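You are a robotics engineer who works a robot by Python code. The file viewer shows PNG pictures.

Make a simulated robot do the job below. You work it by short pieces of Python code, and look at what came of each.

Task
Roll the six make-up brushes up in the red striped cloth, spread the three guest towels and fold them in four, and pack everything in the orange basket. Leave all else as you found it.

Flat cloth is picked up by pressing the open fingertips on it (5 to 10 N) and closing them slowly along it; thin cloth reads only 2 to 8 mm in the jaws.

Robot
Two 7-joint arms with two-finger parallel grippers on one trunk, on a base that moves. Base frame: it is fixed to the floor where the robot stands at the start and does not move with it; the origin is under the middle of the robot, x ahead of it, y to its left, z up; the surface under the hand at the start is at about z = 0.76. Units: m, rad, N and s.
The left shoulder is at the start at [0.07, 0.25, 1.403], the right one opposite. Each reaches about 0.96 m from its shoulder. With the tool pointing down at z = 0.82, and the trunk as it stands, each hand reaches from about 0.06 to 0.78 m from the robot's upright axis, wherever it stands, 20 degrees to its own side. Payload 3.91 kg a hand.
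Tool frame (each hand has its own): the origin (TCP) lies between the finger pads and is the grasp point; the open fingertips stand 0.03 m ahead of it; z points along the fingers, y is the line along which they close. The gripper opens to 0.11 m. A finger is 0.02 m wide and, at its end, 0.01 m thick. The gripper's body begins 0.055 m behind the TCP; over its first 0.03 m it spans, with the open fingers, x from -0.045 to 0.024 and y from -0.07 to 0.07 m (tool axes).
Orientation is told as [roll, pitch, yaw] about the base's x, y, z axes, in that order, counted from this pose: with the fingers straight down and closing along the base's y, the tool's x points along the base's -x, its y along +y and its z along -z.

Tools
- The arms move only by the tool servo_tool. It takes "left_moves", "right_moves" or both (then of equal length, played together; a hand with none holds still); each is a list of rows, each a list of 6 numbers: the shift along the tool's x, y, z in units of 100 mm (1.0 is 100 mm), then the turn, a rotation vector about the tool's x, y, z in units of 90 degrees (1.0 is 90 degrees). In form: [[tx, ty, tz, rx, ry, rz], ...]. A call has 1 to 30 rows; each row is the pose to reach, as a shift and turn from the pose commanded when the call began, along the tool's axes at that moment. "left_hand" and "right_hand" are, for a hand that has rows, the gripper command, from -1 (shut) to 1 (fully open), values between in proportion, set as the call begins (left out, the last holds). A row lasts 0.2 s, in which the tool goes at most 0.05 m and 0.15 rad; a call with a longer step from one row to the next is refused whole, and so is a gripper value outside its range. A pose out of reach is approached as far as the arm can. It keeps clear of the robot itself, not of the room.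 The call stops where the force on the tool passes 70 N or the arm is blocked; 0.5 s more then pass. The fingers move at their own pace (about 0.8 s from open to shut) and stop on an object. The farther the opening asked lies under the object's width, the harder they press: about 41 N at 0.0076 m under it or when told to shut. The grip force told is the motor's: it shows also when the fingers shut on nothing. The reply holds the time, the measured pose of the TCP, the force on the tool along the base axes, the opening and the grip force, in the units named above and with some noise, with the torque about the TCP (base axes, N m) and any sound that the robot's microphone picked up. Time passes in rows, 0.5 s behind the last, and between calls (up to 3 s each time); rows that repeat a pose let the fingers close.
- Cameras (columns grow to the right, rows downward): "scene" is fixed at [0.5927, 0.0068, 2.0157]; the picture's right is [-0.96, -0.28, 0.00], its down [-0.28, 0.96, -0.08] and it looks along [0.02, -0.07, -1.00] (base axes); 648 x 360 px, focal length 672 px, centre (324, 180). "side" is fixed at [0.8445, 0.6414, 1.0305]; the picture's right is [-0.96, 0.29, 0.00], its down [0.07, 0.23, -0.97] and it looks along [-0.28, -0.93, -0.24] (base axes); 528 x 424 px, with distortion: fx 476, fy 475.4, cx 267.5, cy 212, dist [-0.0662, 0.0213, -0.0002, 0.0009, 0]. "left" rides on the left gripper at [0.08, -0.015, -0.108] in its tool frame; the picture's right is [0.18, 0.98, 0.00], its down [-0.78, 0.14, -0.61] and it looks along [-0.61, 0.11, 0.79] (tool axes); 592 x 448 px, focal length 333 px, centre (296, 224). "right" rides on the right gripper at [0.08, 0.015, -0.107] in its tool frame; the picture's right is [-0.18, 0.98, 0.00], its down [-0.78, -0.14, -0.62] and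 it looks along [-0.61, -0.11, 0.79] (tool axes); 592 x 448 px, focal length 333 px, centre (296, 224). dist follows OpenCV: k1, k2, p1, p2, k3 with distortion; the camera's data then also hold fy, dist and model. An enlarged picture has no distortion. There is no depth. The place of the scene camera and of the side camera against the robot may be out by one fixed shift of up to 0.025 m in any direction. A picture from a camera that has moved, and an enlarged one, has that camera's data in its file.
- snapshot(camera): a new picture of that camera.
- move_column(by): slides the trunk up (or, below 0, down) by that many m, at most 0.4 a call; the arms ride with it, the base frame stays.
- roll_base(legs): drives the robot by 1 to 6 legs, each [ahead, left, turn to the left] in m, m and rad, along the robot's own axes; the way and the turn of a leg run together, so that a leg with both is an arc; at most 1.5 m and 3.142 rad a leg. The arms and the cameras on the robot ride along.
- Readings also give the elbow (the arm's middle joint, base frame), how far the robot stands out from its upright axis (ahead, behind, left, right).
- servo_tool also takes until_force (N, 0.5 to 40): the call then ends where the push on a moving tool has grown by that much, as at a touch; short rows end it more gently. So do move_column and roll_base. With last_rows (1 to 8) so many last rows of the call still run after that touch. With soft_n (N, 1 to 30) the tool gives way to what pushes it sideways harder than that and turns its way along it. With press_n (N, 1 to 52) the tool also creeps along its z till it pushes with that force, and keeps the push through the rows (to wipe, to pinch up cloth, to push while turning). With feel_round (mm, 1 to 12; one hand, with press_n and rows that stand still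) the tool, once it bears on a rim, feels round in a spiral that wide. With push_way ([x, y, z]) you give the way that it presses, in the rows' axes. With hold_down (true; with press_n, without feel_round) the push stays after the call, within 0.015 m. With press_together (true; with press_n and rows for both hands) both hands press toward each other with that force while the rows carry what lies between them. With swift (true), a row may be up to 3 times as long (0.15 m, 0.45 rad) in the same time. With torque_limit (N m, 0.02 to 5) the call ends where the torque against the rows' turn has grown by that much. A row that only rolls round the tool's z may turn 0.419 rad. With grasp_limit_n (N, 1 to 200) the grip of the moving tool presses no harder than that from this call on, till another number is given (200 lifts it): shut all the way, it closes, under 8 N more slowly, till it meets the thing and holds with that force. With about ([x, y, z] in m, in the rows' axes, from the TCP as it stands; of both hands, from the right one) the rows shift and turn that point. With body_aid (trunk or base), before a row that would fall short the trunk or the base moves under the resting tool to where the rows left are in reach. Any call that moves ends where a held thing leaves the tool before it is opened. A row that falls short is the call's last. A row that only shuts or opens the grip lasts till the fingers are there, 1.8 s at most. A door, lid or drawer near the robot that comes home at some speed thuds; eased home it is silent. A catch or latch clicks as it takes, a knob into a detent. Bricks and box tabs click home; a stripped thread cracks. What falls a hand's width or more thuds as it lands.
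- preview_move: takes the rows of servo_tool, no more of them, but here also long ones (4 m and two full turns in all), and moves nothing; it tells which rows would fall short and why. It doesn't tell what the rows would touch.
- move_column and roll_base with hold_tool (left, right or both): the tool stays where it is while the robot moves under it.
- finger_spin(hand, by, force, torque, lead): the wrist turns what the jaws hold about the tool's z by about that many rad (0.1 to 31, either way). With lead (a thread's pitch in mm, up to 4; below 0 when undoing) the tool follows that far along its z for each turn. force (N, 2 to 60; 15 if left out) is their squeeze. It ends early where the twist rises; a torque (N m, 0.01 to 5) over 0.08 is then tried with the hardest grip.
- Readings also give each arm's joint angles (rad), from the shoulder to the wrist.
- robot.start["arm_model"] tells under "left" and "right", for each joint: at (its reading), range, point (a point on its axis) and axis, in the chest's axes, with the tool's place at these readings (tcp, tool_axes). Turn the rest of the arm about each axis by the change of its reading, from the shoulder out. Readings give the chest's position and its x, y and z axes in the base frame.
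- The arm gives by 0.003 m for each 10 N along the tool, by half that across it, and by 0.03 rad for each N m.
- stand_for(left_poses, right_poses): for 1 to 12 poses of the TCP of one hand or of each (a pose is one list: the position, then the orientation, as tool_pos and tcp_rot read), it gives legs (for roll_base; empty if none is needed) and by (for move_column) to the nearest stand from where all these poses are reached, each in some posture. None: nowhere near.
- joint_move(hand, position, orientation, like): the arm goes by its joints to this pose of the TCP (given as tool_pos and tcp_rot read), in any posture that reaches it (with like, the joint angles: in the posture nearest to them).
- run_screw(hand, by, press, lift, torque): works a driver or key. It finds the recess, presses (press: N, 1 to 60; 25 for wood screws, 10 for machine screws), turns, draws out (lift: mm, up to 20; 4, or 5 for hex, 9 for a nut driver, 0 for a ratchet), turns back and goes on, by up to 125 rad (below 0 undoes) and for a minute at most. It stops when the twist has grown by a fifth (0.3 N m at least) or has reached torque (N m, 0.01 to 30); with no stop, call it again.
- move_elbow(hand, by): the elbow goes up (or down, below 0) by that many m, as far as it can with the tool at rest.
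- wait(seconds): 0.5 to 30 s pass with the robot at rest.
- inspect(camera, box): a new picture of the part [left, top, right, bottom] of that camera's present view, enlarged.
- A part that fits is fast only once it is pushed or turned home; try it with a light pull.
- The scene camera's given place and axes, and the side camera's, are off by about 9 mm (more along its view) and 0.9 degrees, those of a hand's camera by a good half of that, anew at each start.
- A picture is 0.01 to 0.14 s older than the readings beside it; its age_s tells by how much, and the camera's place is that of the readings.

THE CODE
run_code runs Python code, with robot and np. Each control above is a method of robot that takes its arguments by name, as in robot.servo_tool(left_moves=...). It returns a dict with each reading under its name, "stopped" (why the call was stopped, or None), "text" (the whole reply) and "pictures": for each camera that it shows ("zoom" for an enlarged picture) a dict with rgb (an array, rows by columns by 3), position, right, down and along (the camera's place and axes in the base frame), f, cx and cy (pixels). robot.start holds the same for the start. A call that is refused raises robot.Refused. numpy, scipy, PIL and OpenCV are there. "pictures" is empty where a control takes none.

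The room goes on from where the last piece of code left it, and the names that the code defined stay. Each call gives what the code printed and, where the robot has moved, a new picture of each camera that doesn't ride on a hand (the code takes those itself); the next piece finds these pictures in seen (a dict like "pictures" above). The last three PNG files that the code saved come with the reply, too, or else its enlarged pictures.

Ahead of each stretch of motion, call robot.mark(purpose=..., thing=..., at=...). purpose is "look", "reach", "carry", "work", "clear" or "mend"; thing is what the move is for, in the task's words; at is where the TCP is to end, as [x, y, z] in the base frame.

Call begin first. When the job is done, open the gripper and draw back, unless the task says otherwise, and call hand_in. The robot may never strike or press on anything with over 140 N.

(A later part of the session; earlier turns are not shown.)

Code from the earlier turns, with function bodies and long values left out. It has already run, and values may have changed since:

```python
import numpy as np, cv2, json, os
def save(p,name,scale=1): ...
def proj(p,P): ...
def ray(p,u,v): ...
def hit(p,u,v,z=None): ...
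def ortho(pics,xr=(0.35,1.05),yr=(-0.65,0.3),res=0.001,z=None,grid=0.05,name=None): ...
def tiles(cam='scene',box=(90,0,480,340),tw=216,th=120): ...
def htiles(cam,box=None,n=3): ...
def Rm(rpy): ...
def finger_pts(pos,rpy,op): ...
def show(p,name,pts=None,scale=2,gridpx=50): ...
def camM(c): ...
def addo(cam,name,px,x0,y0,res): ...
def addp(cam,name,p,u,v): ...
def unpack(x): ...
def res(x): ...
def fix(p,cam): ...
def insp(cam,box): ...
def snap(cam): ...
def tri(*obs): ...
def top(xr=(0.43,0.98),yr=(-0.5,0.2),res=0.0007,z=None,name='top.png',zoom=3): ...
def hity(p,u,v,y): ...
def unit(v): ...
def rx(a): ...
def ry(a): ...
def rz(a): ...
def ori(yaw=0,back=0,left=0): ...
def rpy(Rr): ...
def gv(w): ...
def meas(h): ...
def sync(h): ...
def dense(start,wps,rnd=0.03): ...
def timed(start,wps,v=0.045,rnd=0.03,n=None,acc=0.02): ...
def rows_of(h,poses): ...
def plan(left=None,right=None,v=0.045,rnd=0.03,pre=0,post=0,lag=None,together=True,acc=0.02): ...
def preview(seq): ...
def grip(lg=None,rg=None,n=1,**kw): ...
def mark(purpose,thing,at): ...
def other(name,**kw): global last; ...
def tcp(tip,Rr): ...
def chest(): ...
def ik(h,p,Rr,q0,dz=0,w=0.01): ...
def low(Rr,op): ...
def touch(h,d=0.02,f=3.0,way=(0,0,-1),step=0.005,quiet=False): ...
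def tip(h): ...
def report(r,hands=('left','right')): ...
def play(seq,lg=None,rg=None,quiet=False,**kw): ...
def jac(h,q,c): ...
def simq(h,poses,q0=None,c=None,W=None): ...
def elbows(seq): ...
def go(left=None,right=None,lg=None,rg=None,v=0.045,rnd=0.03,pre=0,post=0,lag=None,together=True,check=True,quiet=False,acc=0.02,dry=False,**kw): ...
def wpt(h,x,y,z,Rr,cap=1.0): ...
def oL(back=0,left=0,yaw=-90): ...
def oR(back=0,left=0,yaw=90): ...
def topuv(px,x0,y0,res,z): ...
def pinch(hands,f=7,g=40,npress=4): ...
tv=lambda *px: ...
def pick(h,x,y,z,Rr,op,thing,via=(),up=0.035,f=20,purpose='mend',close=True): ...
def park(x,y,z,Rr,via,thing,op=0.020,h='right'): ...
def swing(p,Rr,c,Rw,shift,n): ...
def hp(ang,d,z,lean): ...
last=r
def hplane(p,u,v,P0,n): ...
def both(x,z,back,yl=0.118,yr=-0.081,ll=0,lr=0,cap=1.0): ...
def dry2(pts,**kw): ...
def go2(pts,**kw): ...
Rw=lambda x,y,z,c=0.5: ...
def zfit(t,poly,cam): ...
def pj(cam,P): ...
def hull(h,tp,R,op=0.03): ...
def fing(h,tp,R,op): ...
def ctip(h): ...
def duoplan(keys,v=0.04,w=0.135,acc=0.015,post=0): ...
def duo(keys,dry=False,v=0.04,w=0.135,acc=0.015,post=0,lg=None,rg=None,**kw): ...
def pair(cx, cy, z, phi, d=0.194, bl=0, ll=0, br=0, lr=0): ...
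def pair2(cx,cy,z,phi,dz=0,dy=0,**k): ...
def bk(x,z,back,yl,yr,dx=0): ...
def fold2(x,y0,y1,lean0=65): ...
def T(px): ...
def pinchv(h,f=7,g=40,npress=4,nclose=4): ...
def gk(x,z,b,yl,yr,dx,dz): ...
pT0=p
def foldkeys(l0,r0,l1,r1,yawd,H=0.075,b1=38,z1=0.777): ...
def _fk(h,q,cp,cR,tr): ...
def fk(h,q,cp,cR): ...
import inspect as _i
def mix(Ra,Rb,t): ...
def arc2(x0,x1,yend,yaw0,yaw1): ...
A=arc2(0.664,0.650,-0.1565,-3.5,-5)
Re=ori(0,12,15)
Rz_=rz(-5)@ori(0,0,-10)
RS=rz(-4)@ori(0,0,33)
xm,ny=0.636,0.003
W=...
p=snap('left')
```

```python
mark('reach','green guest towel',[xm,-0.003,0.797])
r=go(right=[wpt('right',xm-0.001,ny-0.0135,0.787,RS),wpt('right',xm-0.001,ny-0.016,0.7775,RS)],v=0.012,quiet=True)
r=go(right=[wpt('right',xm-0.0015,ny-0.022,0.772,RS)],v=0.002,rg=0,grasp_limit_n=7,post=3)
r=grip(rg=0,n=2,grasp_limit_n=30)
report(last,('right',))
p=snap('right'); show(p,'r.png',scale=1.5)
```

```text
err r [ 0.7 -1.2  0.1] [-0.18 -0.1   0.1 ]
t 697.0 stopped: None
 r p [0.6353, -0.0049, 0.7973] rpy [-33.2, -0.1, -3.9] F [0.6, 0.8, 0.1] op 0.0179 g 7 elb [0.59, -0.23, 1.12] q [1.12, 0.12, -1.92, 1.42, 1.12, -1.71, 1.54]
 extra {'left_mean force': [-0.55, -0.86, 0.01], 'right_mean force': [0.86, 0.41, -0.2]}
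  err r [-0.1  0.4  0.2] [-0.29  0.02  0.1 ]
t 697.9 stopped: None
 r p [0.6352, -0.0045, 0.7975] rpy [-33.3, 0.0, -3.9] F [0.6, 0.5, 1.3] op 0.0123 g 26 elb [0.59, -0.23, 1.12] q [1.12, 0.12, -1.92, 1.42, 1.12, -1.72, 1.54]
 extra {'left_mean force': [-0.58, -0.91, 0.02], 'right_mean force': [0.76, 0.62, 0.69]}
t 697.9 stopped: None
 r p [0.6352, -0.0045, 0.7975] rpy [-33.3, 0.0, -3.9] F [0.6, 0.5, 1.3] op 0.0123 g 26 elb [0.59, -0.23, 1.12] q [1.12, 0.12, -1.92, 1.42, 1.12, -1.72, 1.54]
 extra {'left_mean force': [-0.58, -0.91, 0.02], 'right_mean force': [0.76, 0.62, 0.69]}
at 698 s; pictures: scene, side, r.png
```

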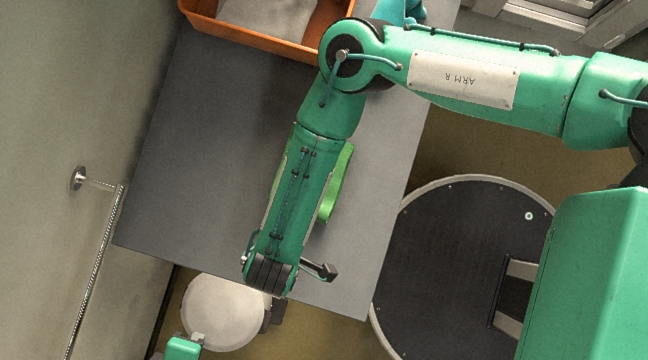

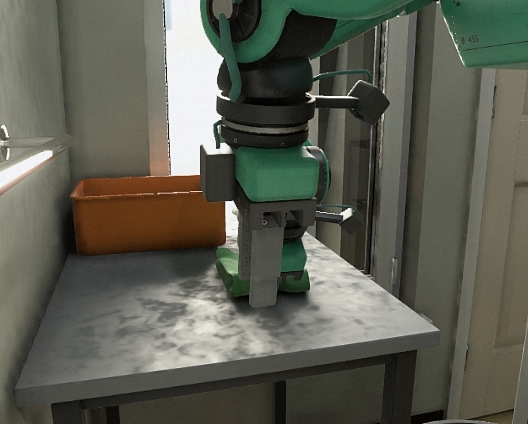

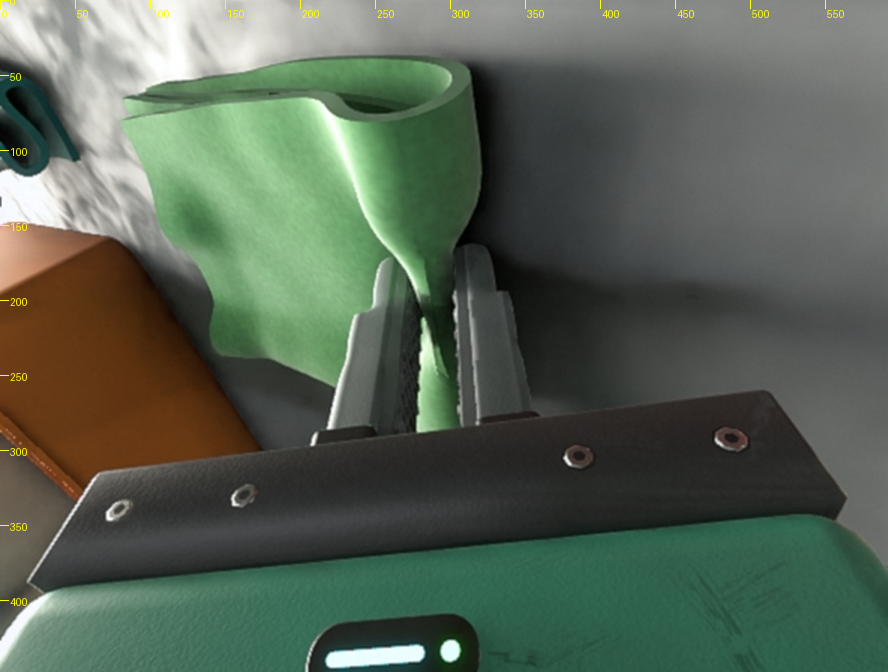

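```python
W=[wpt('right',0.633,-0.035,0.83,rz(-4)@ori(0,3,28)),wpt('right',0.633,-0.08,0.91,ori(3,8,20)),wpt('right',0.66,-0.13,0.985,ori(20,14,14)),wpt('right',0.745,-0.21,1.055,ori(55,20,13)),wpt('right',0.86,-0.338,1.055,ori(88,18,12))]
r=go(right=W,dry=True,v=0.04)
mark('carry','green guest towel',[0.76,-0.349,0.835])
r=go(right=W,v=0.04)
p=snap('right'); show(p,'r.png',scale=1.5)
p=insp('side',[40,60,300,270]); show(p,'s.png',scale=1.5)
```

```text
18 every row is in reach {'right': {'ymin': np.float64(-0.503), 'ymax': np.float64(-0.24), 'zmin': np.float64(1.129), 'end': array([ 0.49, -0.5 ,  1.34]), 'q': array([ 1.72,  0.9 , -1.89,  1.58,  1.29, -1.25, -0.81]), 'margin': array([1.25, 0.55, 0.66, 0.39, 1.57, 0.29, 1.42])}}
  err r [-0.5  0.1  0.1] [ 0.08 -0.34 -0.1 ]
t 702.5 stopped: None
 r p [0.8492, -0.333, 1.083] rpy [-18.7, 11.3, 87.9] F [0.0, -0.1, -1.6] op 0.0092 g 23 elb [0.49, -0.5, 1.34] q [1.73, 0.91, -1.91, 1.61, 1.28, -1.25, -0.79]
at 704 s; pictures: scene, side, r.png, s.png
```

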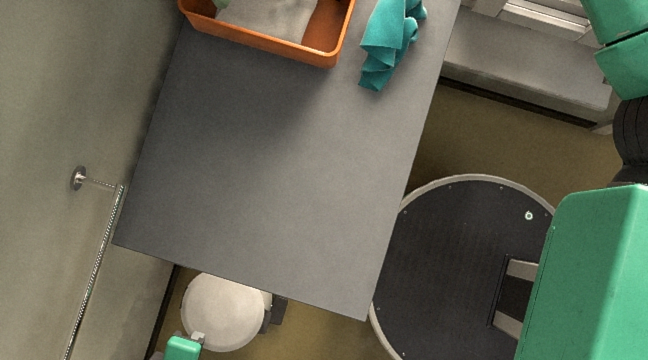

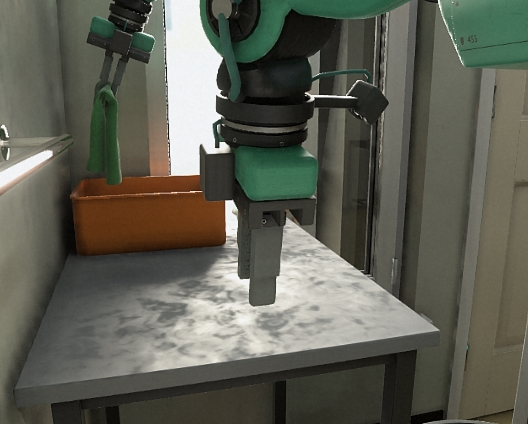

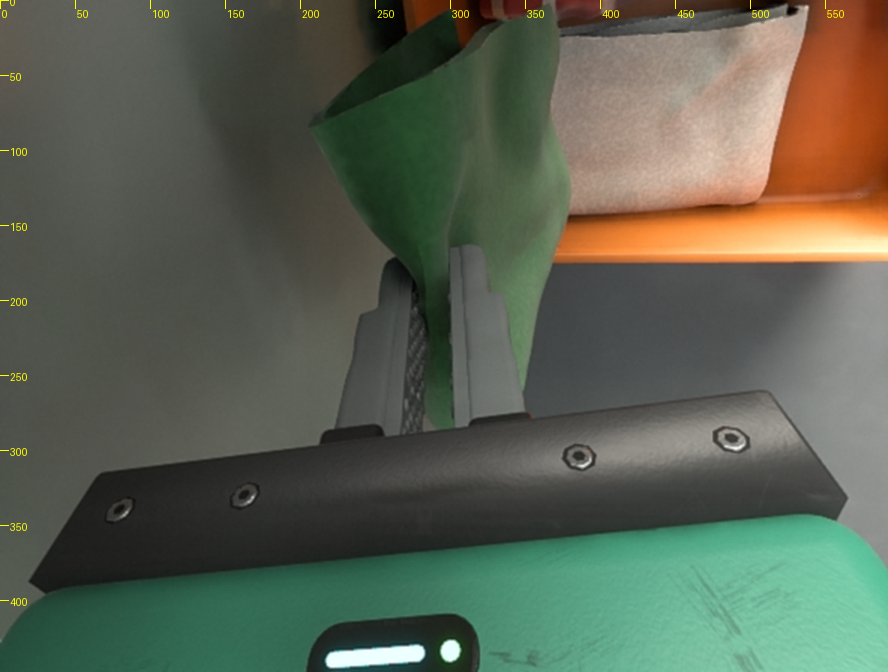

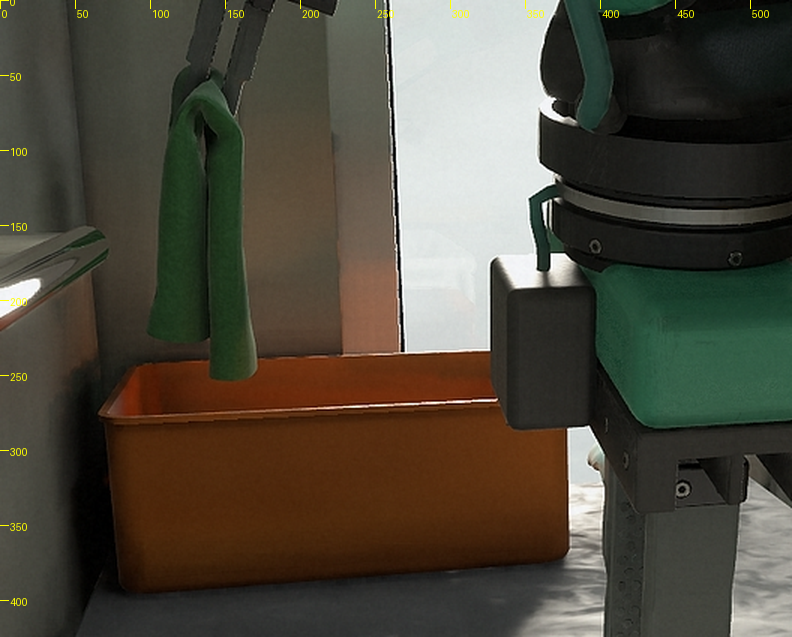

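```python
W=[wpt('right',0.870,-0.344,0.99,ori(88,16,11)),wpt('right',0.879,-0.345,0.945,ori(88,16,9)),wpt('right',0.838,-0.347,0.90,ori(88,16,8)),wpt('right',0.785,-0.348,0.848,ori(88,15,7)),wpt('right',0.755,-0.349,0.822,ori(88,13,7)),wpt('right',0.750,-0.349,0.806,ori(88,13,7))]
mark('carry','green guest towel',[0.743,-0.345,0.835])
r=go(right=W,v=0.03)
p=snap('right'); show(p,'r.png',scale=1.5)
top((0.62,0.95),(-0.50,-0.25),0.0005,0.80,'t.png',zoom=3)
```

```text
Traceback (most recent call last):
  File "code243", line 3, in <module>
    r=go(right=W,v=0.03)
  File "code28", line 14, in go
    if 'right' in el and el['right']['ymin']<-0.512: raise RuntimeError('elbow '+str(el))
                                                     ^^^^^^^^^^^^^^^^^^^^^^^^^^^^^^^^^^^^
RuntimeError: elbow {'right': {'ymin': np.float64(-0.516), 'ymax': np.float64(-0.486), 'zmin': np.float64(1.239), 'end': array([ 0.47, -0.52,  1.24]), 'q': array([ 1.35,  0.95, -2.03,  1.62,  1.06, -0.89, -0.59]), 'margin': array([1.26, 1.24, 0.54, 0.89, 1.57, 0.78, 2.16])}}
at 704 s; pictures: scene, side
```

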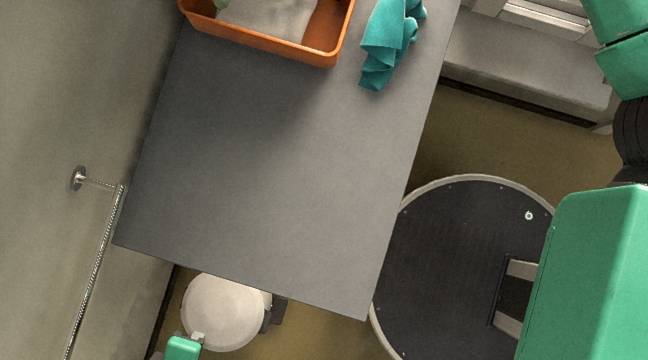

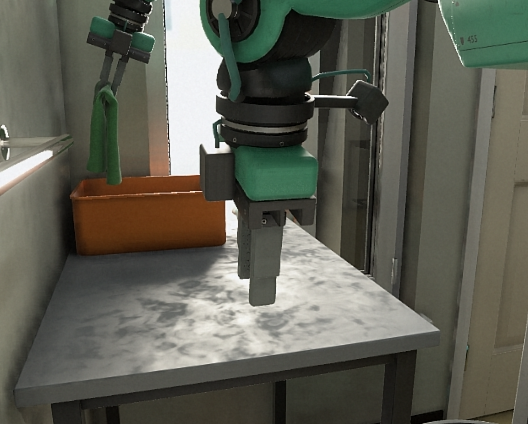

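```python
W=[wpt('right',0.870,-0.344,0.99,ori(88,16,11)),wpt('right',0.879,-0.345,0.945,ori(88,16,10)),wpt('right',0.838,-0.347,0.90,ori(88,16,10)),wpt('right',0.785,-0.348,0.848,ori(88,14,10)),wpt('right',0.755,-0.349,0.822,ori(88,12,9.5)),wpt('right',0.751,-0.349,0.806,ori(88,12,9.5))]
H=hull('right',np.array([0.751,-0.349,0.806]),ori(88,12,9.5)); print(H[H[:,2]<0.89].round(3))
r=go(right=W,v=0.03)
p=snap('right'); show(p,'r.png',scale=1.5)
top((0.62,0.95),(-0.50,-0.25),0.0005,0.80,'t.png',zoom=3)
```

```text
[[ 0.666 -0.306  0.869]
 [ 0.664 -0.359  0.877]
 [ 0.755 -0.288  0.885]
 [ 0.715 -0.288  0.876]
 [ 0.778 -0.339  0.81 ]
 [ 0.777 -0.359  0.813]
 [ 0.725 -0.339  0.799]
 [ 0.724 -0.359  0.802]]
  err r [0.  0.7 0.5] [ 0.2  -0.06 -0.12]
t 706.5 stopped: None
 r p [0.7438, -0.3445, 0.8354] rpy [-12.4, 8.9, 87.9] F [0.2, -0.2, 0.8] op 0.0092 g 24 elb [0.48, -0.51, 1.24] q [1.36, 0.93, -2.04, 1.62, 1.04, -0.94, -0.57]
at 706 s; pictures: scene, side, r.png, t.png
```

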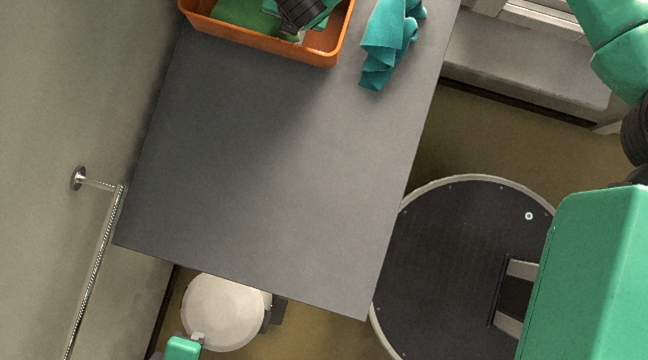

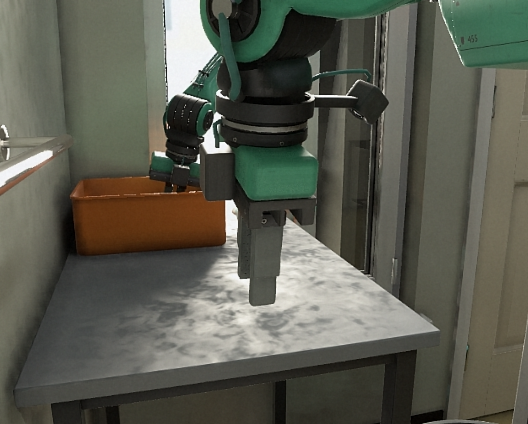

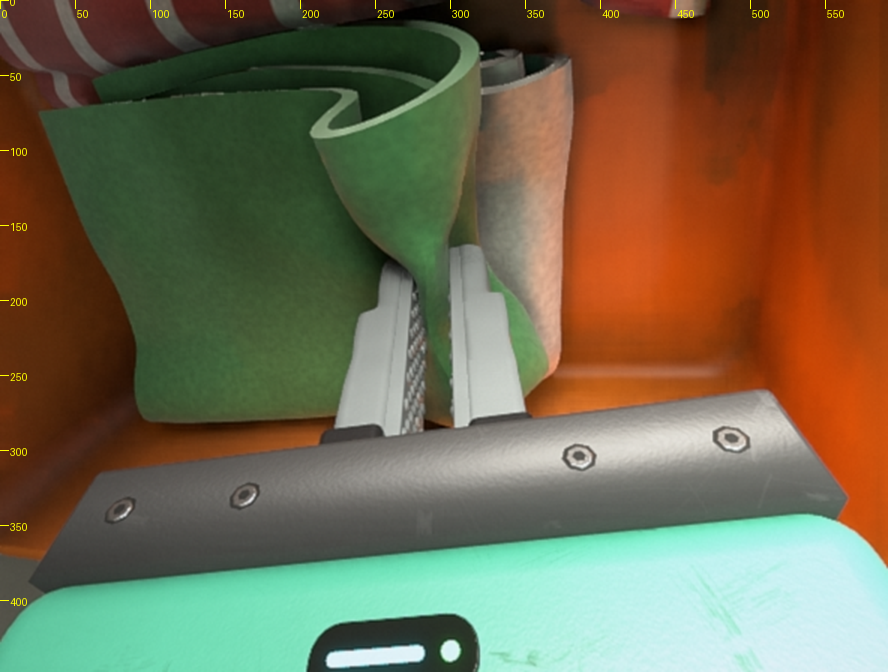

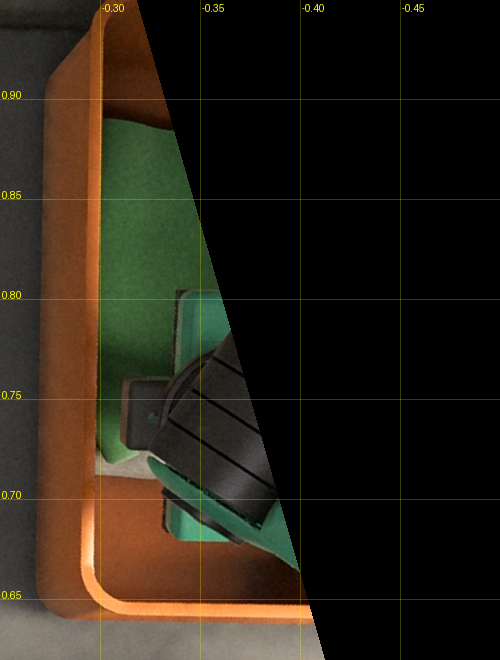

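```python
mark('clear','green guest towel',[0.74,-0.335,0.92])
W=[wpt('right',0.741,-0.349,0.818,ori(88,12,10)),wpt('right',0.738,-0.348,0.845,ori(88,12,11)),wpt('right',0.745,-0.340,0.89,ori(88,12,13))]
r=go(right=W,v=0.018,rg=0.036,pre=1)
p=snap('right'); show(p,'r.png',scale=1.5)
top((0.45,0.95),(-0.50,-0.2),0.0006,0.80,'t.png',zoom=3)
```

```text
Traceback (most recent call last):
  File "code245", line 3, in <module>
    r=go(right=W,v=0.018,rg=0.036,pre=1)
  File "code28", line 14, in go
    if 'right' in el and el['right']['ymin']<-0.512: raise RuntimeError('elbow '+str(el))
                                                     ^^^^^^^^^^^^^^^^^^^^^^^^^^^^^^^^^^^^
RuntimeError: elbow {'right': {'ymin': np.float64(-0.522), 'ymax': np.float64(-0.508), 'zmin': np.float64(1.239), 'end': array([ 0.47, -0.52,  1.28]), 'q': array([ 1.5 ,  0.98, -2.02,  1.77,  1.07, -1.13, -0.56]), 'margin': array([1.47, 1.32, 0.53, 0.74, 1.79, 0.88, 2.42])}}
at 706 s; pictures: scene, side
```

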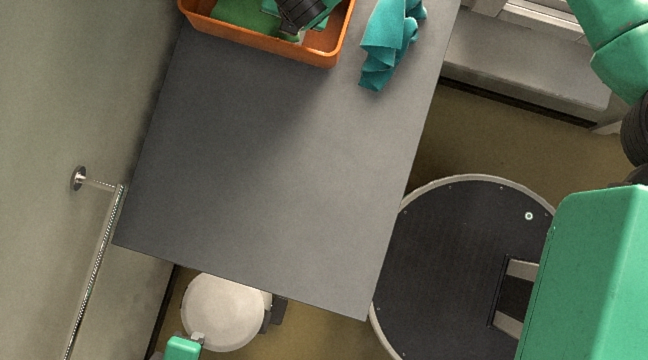

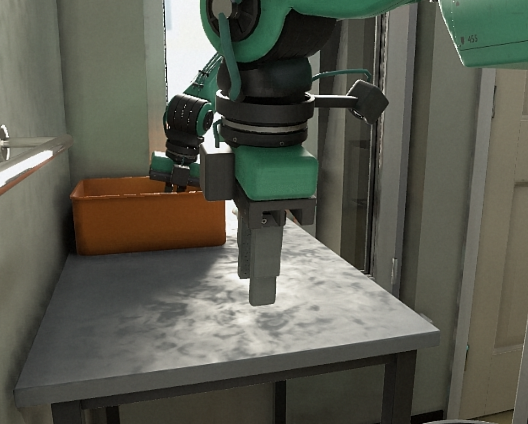

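```python
W=[wpt('right',0.742,-0.349,0.818,ori(88,9,11.5)),wpt('right',0.739,-0.347,0.845,ori(88,7,15)),wpt('right',0.745,-0.330,0.89,ori(88,5,18))]
r=go(right=W,v=0.018,rg=0.036,pre=1)
p=snap('right'); show(p,'r.png',scale=1.5)
top((0.45,0.95),(-0.50,-0.2),0.0006,0.80,'t.png',zoom=3)
```

```text
err r [-0.4 -0.1 -0.4] [-0.    0.03  0.26]
t 708.7 stopped: None
 r p [0.741, -0.3219, 0.918] rpy [-5.6, 17.8, 88.2] F [0.1, -0.1, -1.0] op 0.0364 g 0 elb [0.5, -0.5, 1.28] q [1.51, 0.89, -2.04, 1.72, 1.16, -1.27, -0.57]
at 709 s; pictures: scene, side, r.png, t.png
```

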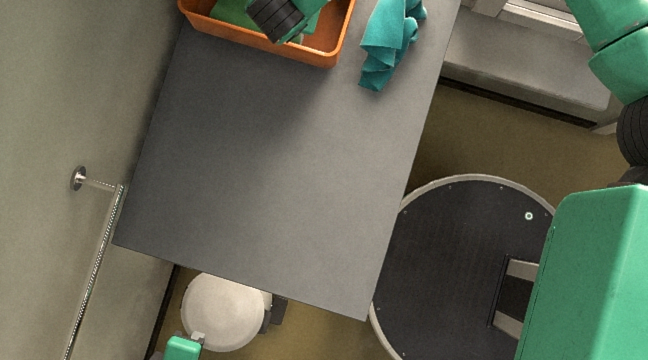

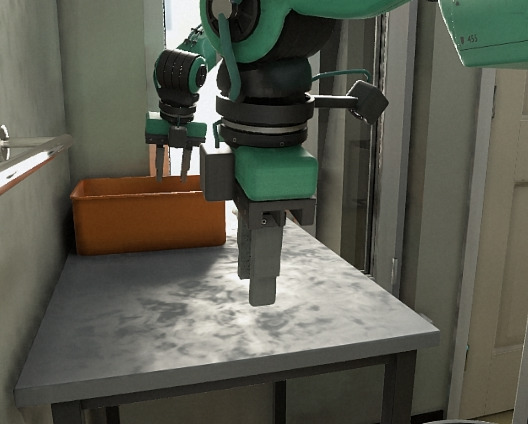

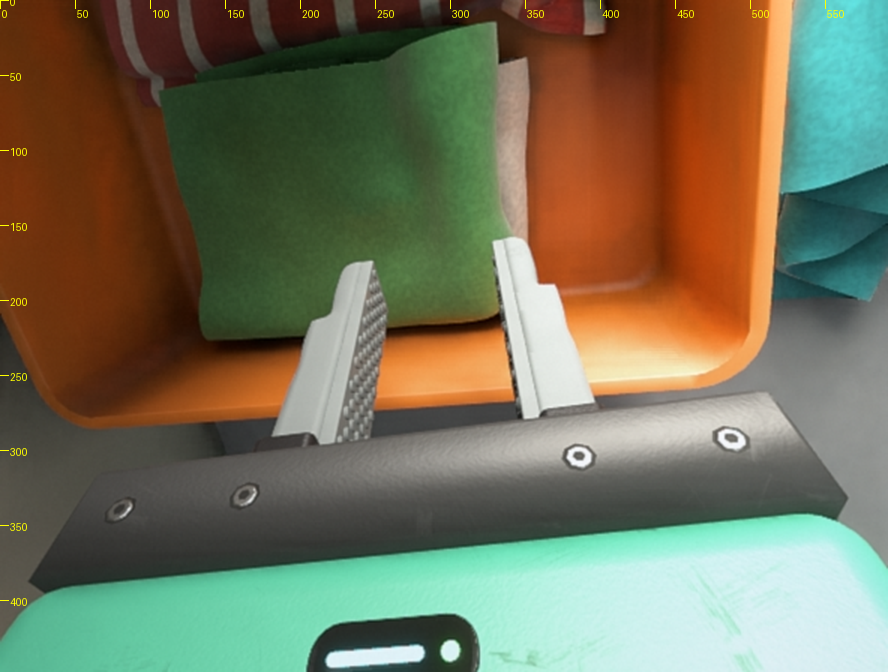

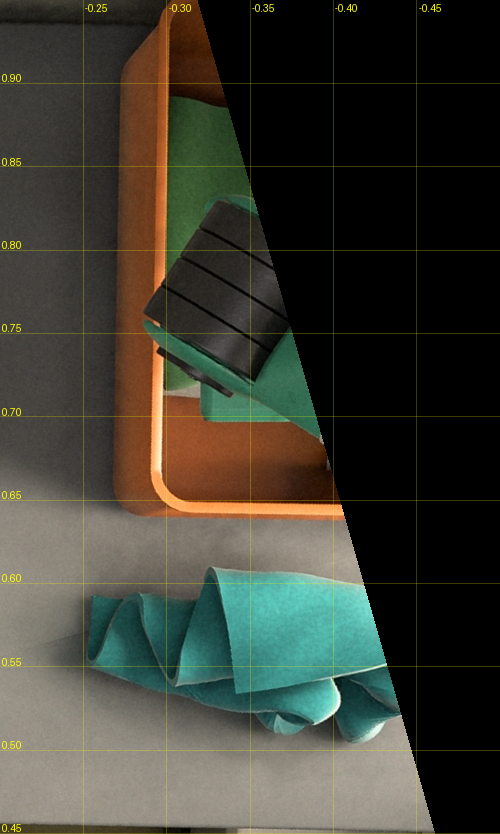

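```python
p=insp('scene',[340,0,450,100]); show(p,'a.png',scale=1.5); pTs=p
show(pT0,'b.png',scale=1.5)
p=insp('right',[470,0,592,220]); show(p,'c.png',scale=1.5); pTr=p
print(pT0['position'],pT0['f'])
```

```text
[ 0.47333666 -0.04155551  1.1270844 ] 333.3
at 709 s; pictures: a.png, b.png, c.png
```

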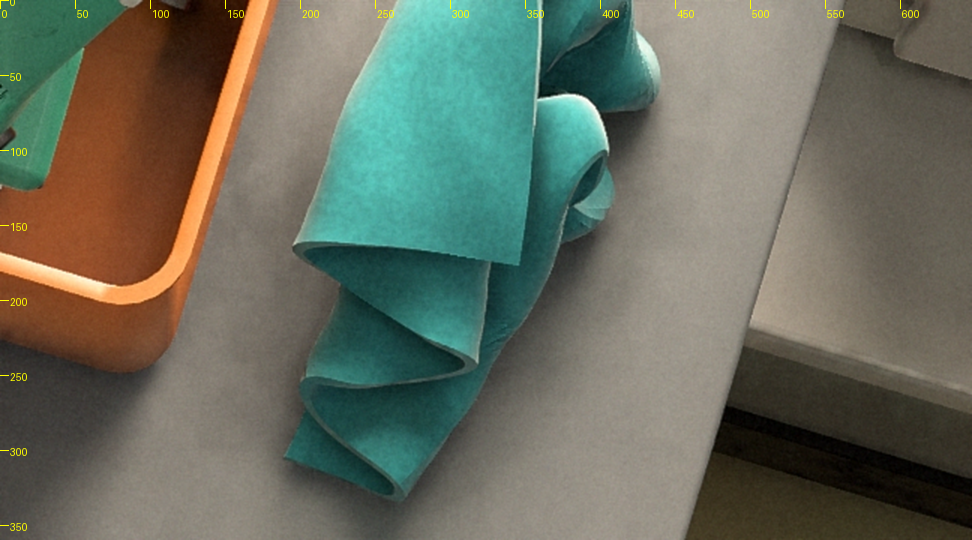

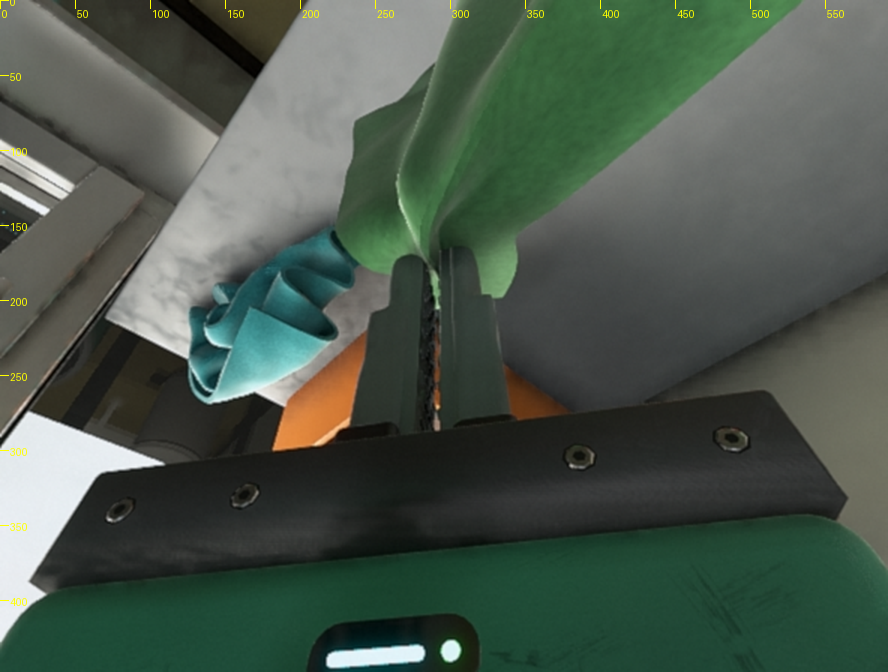

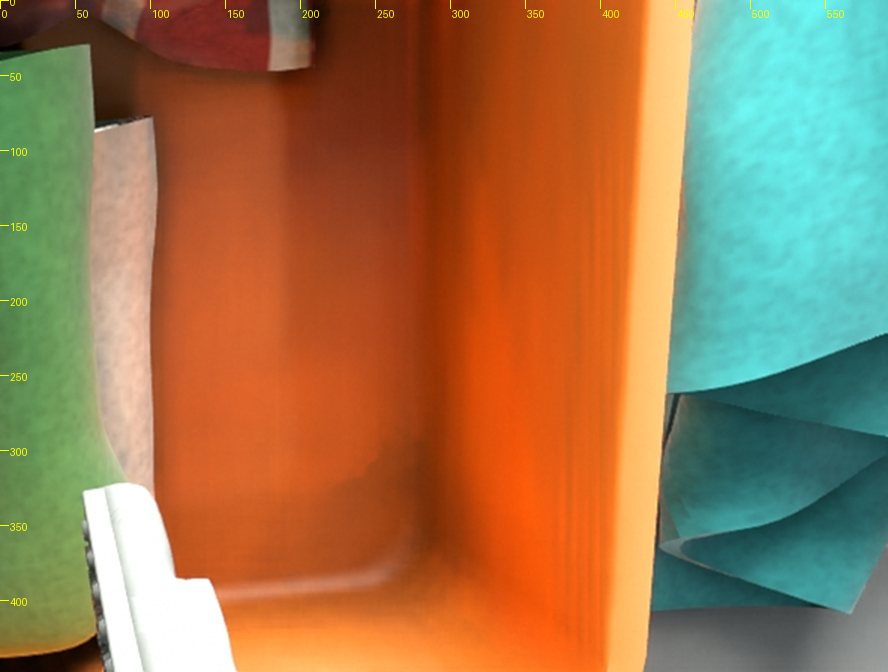

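```python
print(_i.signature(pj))
for tp,R in (((0.57,-0.08,0.84),oL(0,50)),((0.55,-0.08,0.84),oL(10,50)),((0.55,-0.10,0.85),oL(15,45))):
    H=hull('left',np.array(tp),R)
    uv=np.array([pj('side',P) for P in H]); print(uv.min(0).round(),uv.max(0).round())
    r=go(left=[wpt('left',0.66,0.12,0.89,mix(ori(0,0,12),R,0.5)),wpt('left',*tp,R)],dry=True)
print(pj('side',np.array([0.535,-0.335,0.83])),pj('side',np.array([0.59,-0.263,0.76])),pj('side',np.array([0.51,-0.4,0.76])))
```

```text
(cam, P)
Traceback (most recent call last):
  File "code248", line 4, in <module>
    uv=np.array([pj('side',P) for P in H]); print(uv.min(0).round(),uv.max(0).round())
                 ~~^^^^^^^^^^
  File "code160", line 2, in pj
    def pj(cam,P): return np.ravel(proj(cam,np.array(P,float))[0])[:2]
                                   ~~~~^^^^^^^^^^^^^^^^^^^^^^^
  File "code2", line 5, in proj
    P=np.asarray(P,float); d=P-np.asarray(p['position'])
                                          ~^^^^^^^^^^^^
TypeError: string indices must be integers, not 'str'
at 709 s; pictures: none, as the robot has not moved
```

```python
ps=snap('side')
for tp,R in (((0.57,-0.08,0.84),oL(0,50)),((0.55,-0.08,0.84),oL(10,50)),((0.55,-0.10,0.85),oL(15,45))):
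    H=hull('left',np.array(tp),R)
    uv=np.array([pj(ps,P) for P in H]); print(uv.min(0).round(),uv.max(0).round())
    r=go(left=[wpt('left',0.66,0.12,0.89,mix(ori(0,0,12),R,0.5)),wpt('left',*tp,R)],dry=True)
print(pj(ps,np.array([0.535,-0.335,0.83])),pj(ps,np.array([0.59,-0.263,0.76])),pj(ps,np.array([0.51,-0.4,0.76])))
from PIL import Image
im=Image.fromarray(pT0['rgb']).crop((110,140,250,280)).resize((980,980),Image.LANCZOS); im.save('b.png')
```

```text
[262.  88.] [401. 253.]
15 every row is in reach {'left': {'ymin': np.float64(0.431), 'ymax': np.float64(0.579), 'zmin': np.float64(1.132), 'end': array([0.57, 0.43, 1.13]), 'q': array([ 1.12,  0.38, -1.95,  1.79,  0.89, -0.31,  0.13]), 'margin': array([1.62, 0.78, 0.62, 0.56, 1.37, 0.97, 2.13])}}
[287.  91.] [446. 251.]
14 every row is in reach {'left': {'ymin': np.float64(0.443), 'ymax': np.float64(0.579), 'zmin': np.float64(1.089), 'end': array([0.54, 0.44, 1.09]), 'q': array([ 0.98,  0.41, -1.87,  1.91,  0.3 , -0.52,  0.56]), 'margin': array([1.62, 0.81, 0.7 , 0.49, 1.38, 0.98, 2.13])}}
[287.  75.] [443. 229.]
14 every row is in reach {'left': {'ymin': np.float64(0.405), 'ymax': np.float64(0.578), 'zmin': np.float64(1.099), 'end': array([0.56, 0.41, 1.1 ]), 'q': array([ 1.03,  0.31, -1.91,  1.93,  0.23, -0.72,  0.7 ]), 'margin': array([1.62, 0.71, 0.65, 0.47, 1.38, 0.97, 2.13])}}
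[270.79344718 203.04408844] [255.04036167 245.66024444] [272.91675594 226.34576712]
at 709 s; pictures: scene, side, b.png
```

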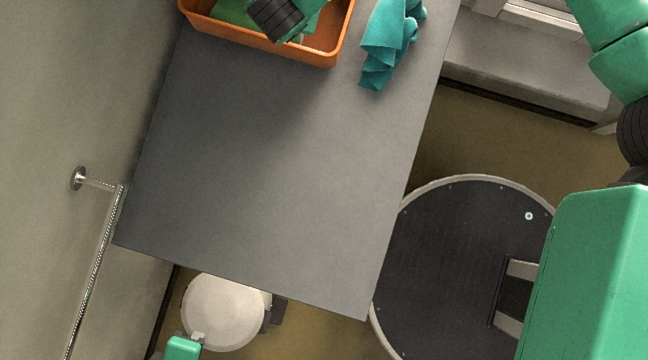

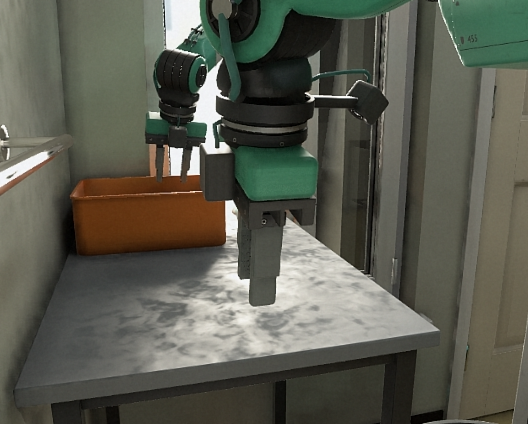

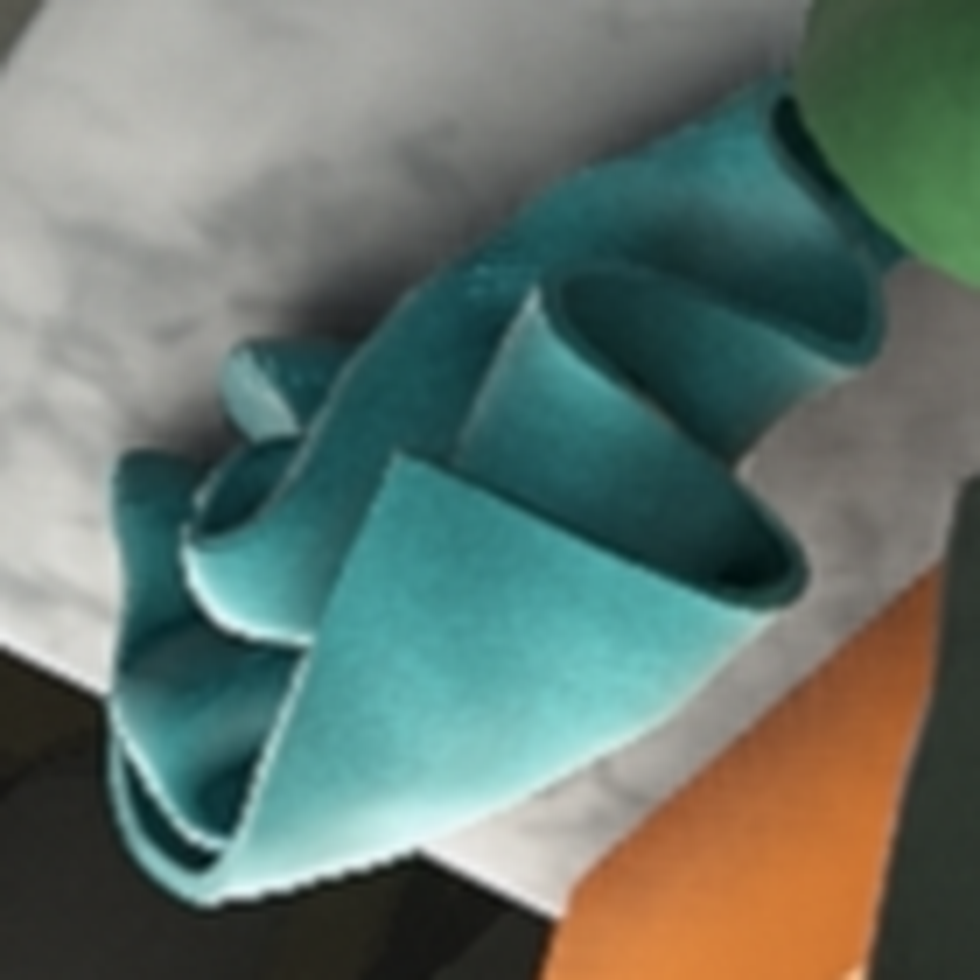

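```python
def z0(a,b): return (110+a/7-0.5,140+b/7-0.5)
for n,a,b in (('B',z0(397,452),(345.5,176)),('farloop',z0(805,580),(196,164)),('nearloop',z0(540,290),(318,243)),('far2',z0(882,330),(200,257)),('near2',z0(770,95),(267,331)),('curl',z0(188,540),(404,102))):
    print(n,tri((pT0,*a),(pTs,*b)))
print('A',hit(pTs,189,305,0.764))
# short edge B->C
for b in ((352,100),(357,50),(359,5)):
    print(b,[hit(pTs,*b,z).round(3) for z in (0.82,0.835)])
```

```text
B (array([ 0.5338, -0.3397,  0.8081]), np.float64(0.001))
farloop (array([ 0.6091, -0.3283,  0.7958]), np.float64(0.0008))
nearloop (array([ 0.5379, -0.3073,  0.7891]), np.float64(0.0004))
far2 (array([ 0.5947, -0.2887,  0.7684]), np.float64(0.0005))
near2 (array([ 0.5506, -0.2605,  0.7679]), np.float64(0.0002))
curl (array([ 0.5154, -0.385 ,  0.807 ]), np.float64(0.0009))
A [ 0.5937361  -0.26329771  0.764     ]
(352, 100) [array([ 0.542, -0.374,  0.82 ]), array([ 0.543, -0.369,  0.835])]
(357, 50) [array([ 0.547, -0.4  ,  0.82 ]), array([ 0.547, -0.395,  0.835])]
(359, 5) [array([ 0.552, -0.422,  0.82 ]), array([ 0.552, -0.417,  0.835])]
at 709 s; pictures: none, as the robot has not moved
```

```python
RB=rz(15)@ori(-180,0,55)
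WB=[wpt('left',0.66,0.09,0.90,rz(5)@ori(-60,0,25)),wpt('left',0.59,-0.12,0.89,rz(10)@ori(-125,0,42)),wpt('left',0.573,-0.285,0.84,RB)]
r=go(left=WB,dry=True)
WB2=[wpt('left',0.586,-0.35,0.805,RB),wpt('left',0.556,-0.355,0.815,RB),wpt('left',0.57,-0.2,0.98,rz(15)@ori(-160,0,45)),wpt('left',0.62,0.0,1.13,ori(-120,15,30)),wpt('left',0.66,0.10,1.17,oL(25,20))]
for n in (1,2,5):
    try: r=go(left=WB+WB2[:n],dry=True,v=0.1 if False else 0.05)
    except Exception as e: print('ERR',str(e)[:600])
```

```text
24 every row is in reach {'left': {'ymin': np.float64(0.227), 'ymax': np.float64(0.577), 'zmin': np.float64(1.12), 'end': array([0.58, 0.23, 1.12]), 'q': array([ 1.11, -0.14, -2.03,  1.44,  0.13, -0.46, -0.35]), 'margin': array([1.61, 0.26, 0.54, 0.59, 1.37, 0.97, 2.14])}}
25 every row is in reach {'left': {'ymin': np.float64(0.155), 'ymax': np.float64(0.577), 'zmin': np.float64(1.105), 'end': array([0.55, 0.16, 1.11]), 'q': array([ 1.04, -0.33, -2.07,  1.11,  0.18, -0.32, -0.36]), 'margin': array([1.61, 0.08, 0.5 , 0.59, 1.37, 0.97, 2.14])}}
26 every row is in reach {'left': {'ymin': np.float64(0.155), 'ymax': np.float64(0.577), 'zmin': np.float64(1.102), 'end': array([0.55, 0.16, 1.1 ]), 'q': array([ 1.03, -0.33, -2.05,  1.19,  0.16, -0.41, -0.35]), 'margin': array([1.61, 0.08, 0.51, 0.59, 1.37, 0.97, 2.14])}}
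39 every row is in reach {'left': {'ymin': np.float64(0.159), 'ymax': np.float64(0.577), 'zmin': np.float64(1.106), 'end': array([0.54, 0.54, 1.41]), 'q': array([ 1.93,  0.68, -1.78,  2.26,  1.31, -1.1 ,  0.2 ]), 'margin': array([1.04, 0.08, 0.51, 0.25, 1.37, 0.91, 2.14])}}
at 709 s; pictures: scene, side
```

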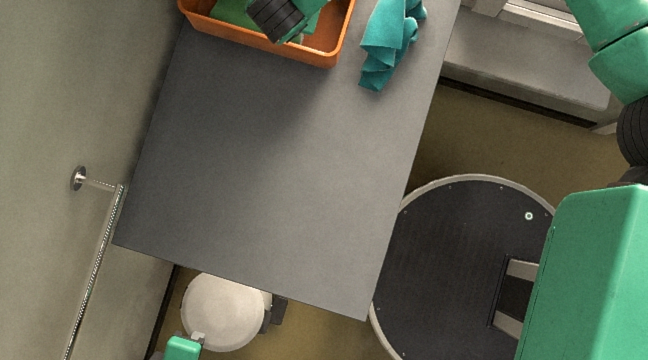

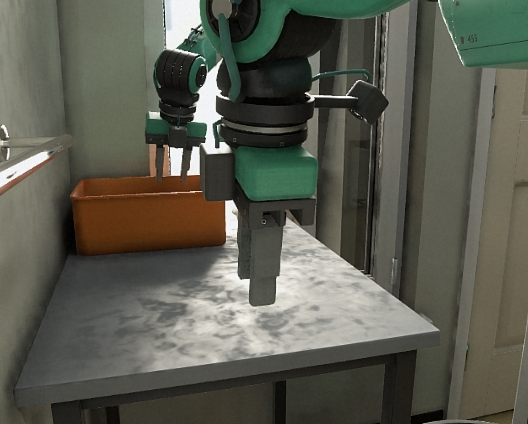

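```python
WB[-1]=wpt('left',0.574,-0.288,0.832,RB)
mark('reach','teal guest towel',[0.568,-0.264,0.849])
r=go(left=WB,lg=0.026)
pl=snap('left'); show(pl,'l.png',scale=1.5)
plz=insp('left',[190,20,410,230]); show(plz,'l2.png',scale=1.5)
psz=insp('side',[220,180,300,255]); show(psz,'s.png',scale=1.5)
```

```text
err l [-0.8 -0.3  1.2] [-0.28 -0.07 -0.18]
t 714.0 stopped: None
 l p [0.5688, -0.2606, 0.8509] rpy [55.3, 0.0, -165.2] F [-0.3, -1.5, 0.1] op 0.0263 g 0 elb [0.58, 0.23, 1.11] q [1.09, -0.14, -2.02, 1.43, 0.11, -0.45, -0.35]
at 714 s; pictures: scene, side, l.png, l2.png, s.png
```

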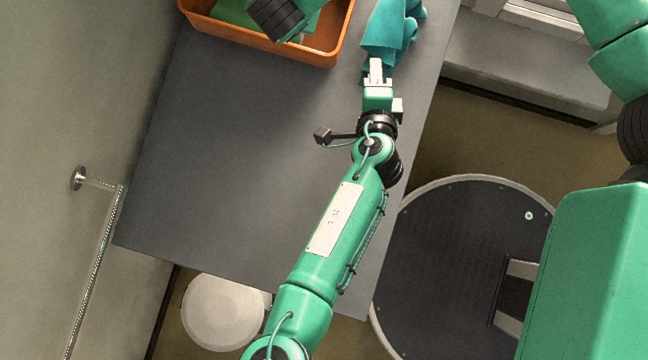

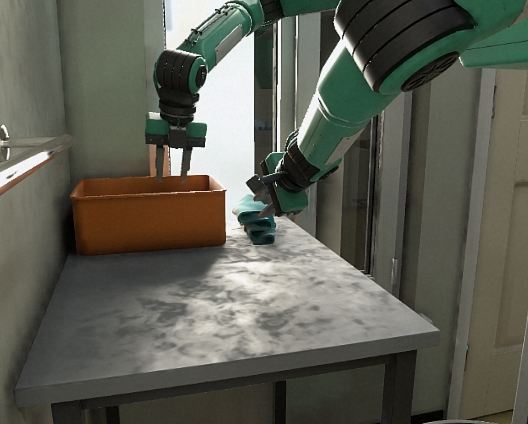

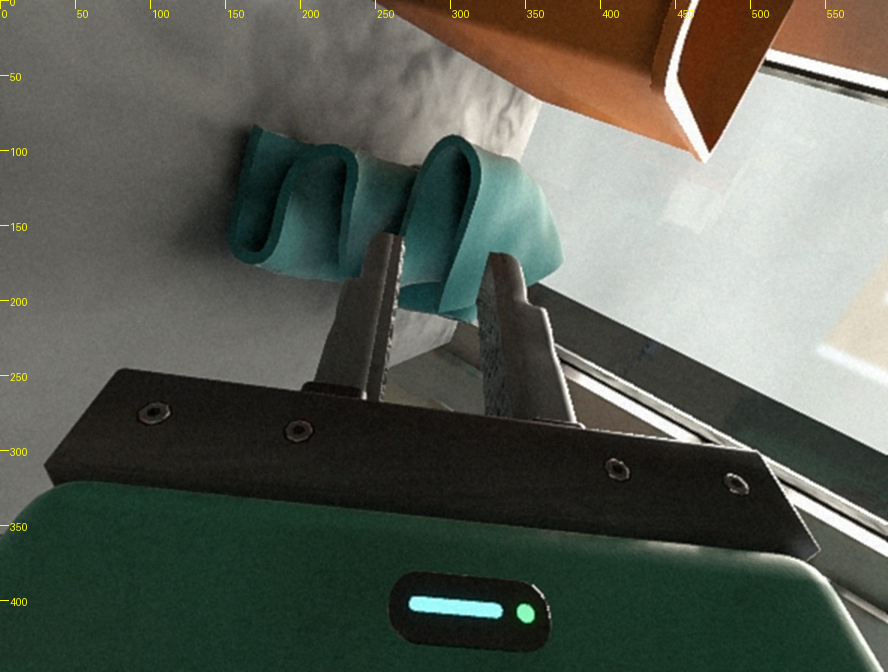

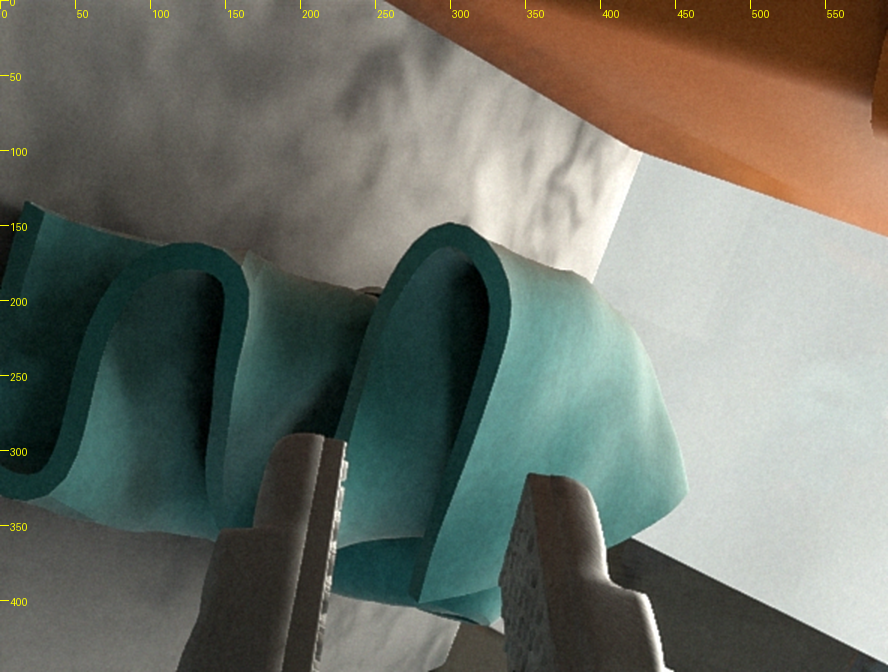

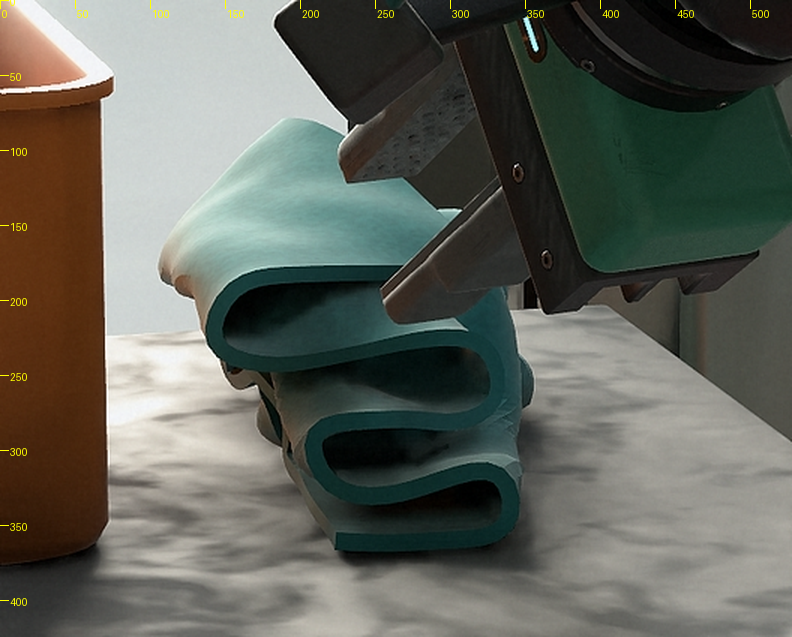

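```python
for uv,y in (((175,186),-0.329),((200,183),-0.331),((230,182),-0.334),((260,181.5),-0.337)): print('top',hity(psz,*uv,y).round(4))
for uv,y in (((170,243),-0.325),((200,239),-0.321),((240,232),-0.316),((270,225),-0.312),((295,223),-0.309)): print('2nd',hity(psz,*uv,y).round(4))
print('B left/scene',tri((plz,277,399),(pTs,345.5,176)))
print('farloop',tri((plz,300,150),(pTs,196,164)), tri((psz,137,215),(pTs,196,164)))
print('tip',tip('left'),ctip('left'))
F=fing('left',tip('left'),meas('left')[1],0.026); print(np.round(F,4))
show(psz,'s.png',pts=list(F),scale=1.5); show(plz,'l2.png',pts=list(F),scale=1.5)
```

```text
top [ 0.5955 -0.329   0.8137]
top [ 0.5853 -0.331   0.8137]
top [ 0.5729 -0.334   0.8126]
top [ 0.5603 -0.337   0.8113]
2nd [ 0.5987 -0.325   0.7929]
2nd [ 0.5881 -0.321   0.7946]
2nd [ 0.5739 -0.316   0.7975]
2nd [ 0.5634 -0.312   0.8004]
2nd [ 0.5546 -0.309   0.8012]
B left/scene (array([ 0.537 , -0.3393,  0.8116]), np.float64(0.0023))
farloop (array([ 0.6115, -0.327 ,  0.7993]), np.float64(0.0017)) (array([ 0.6103, -0.3257,  0.8043]), np.float64(0.0007))
tip [ 0.57510644 -0.28444149  0.83381749] [ 0.57316036 -0.2883372   0.83319271]
[[ 0.5635 -0.2798  0.8231]
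 [ 0.5829 -0.2747  0.8231]
 [ 0.5673 -0.2942  0.8445]
 [ 0.5867 -0.289   0.8445]]
at 714 s; pictures: s.png, l2.png
```

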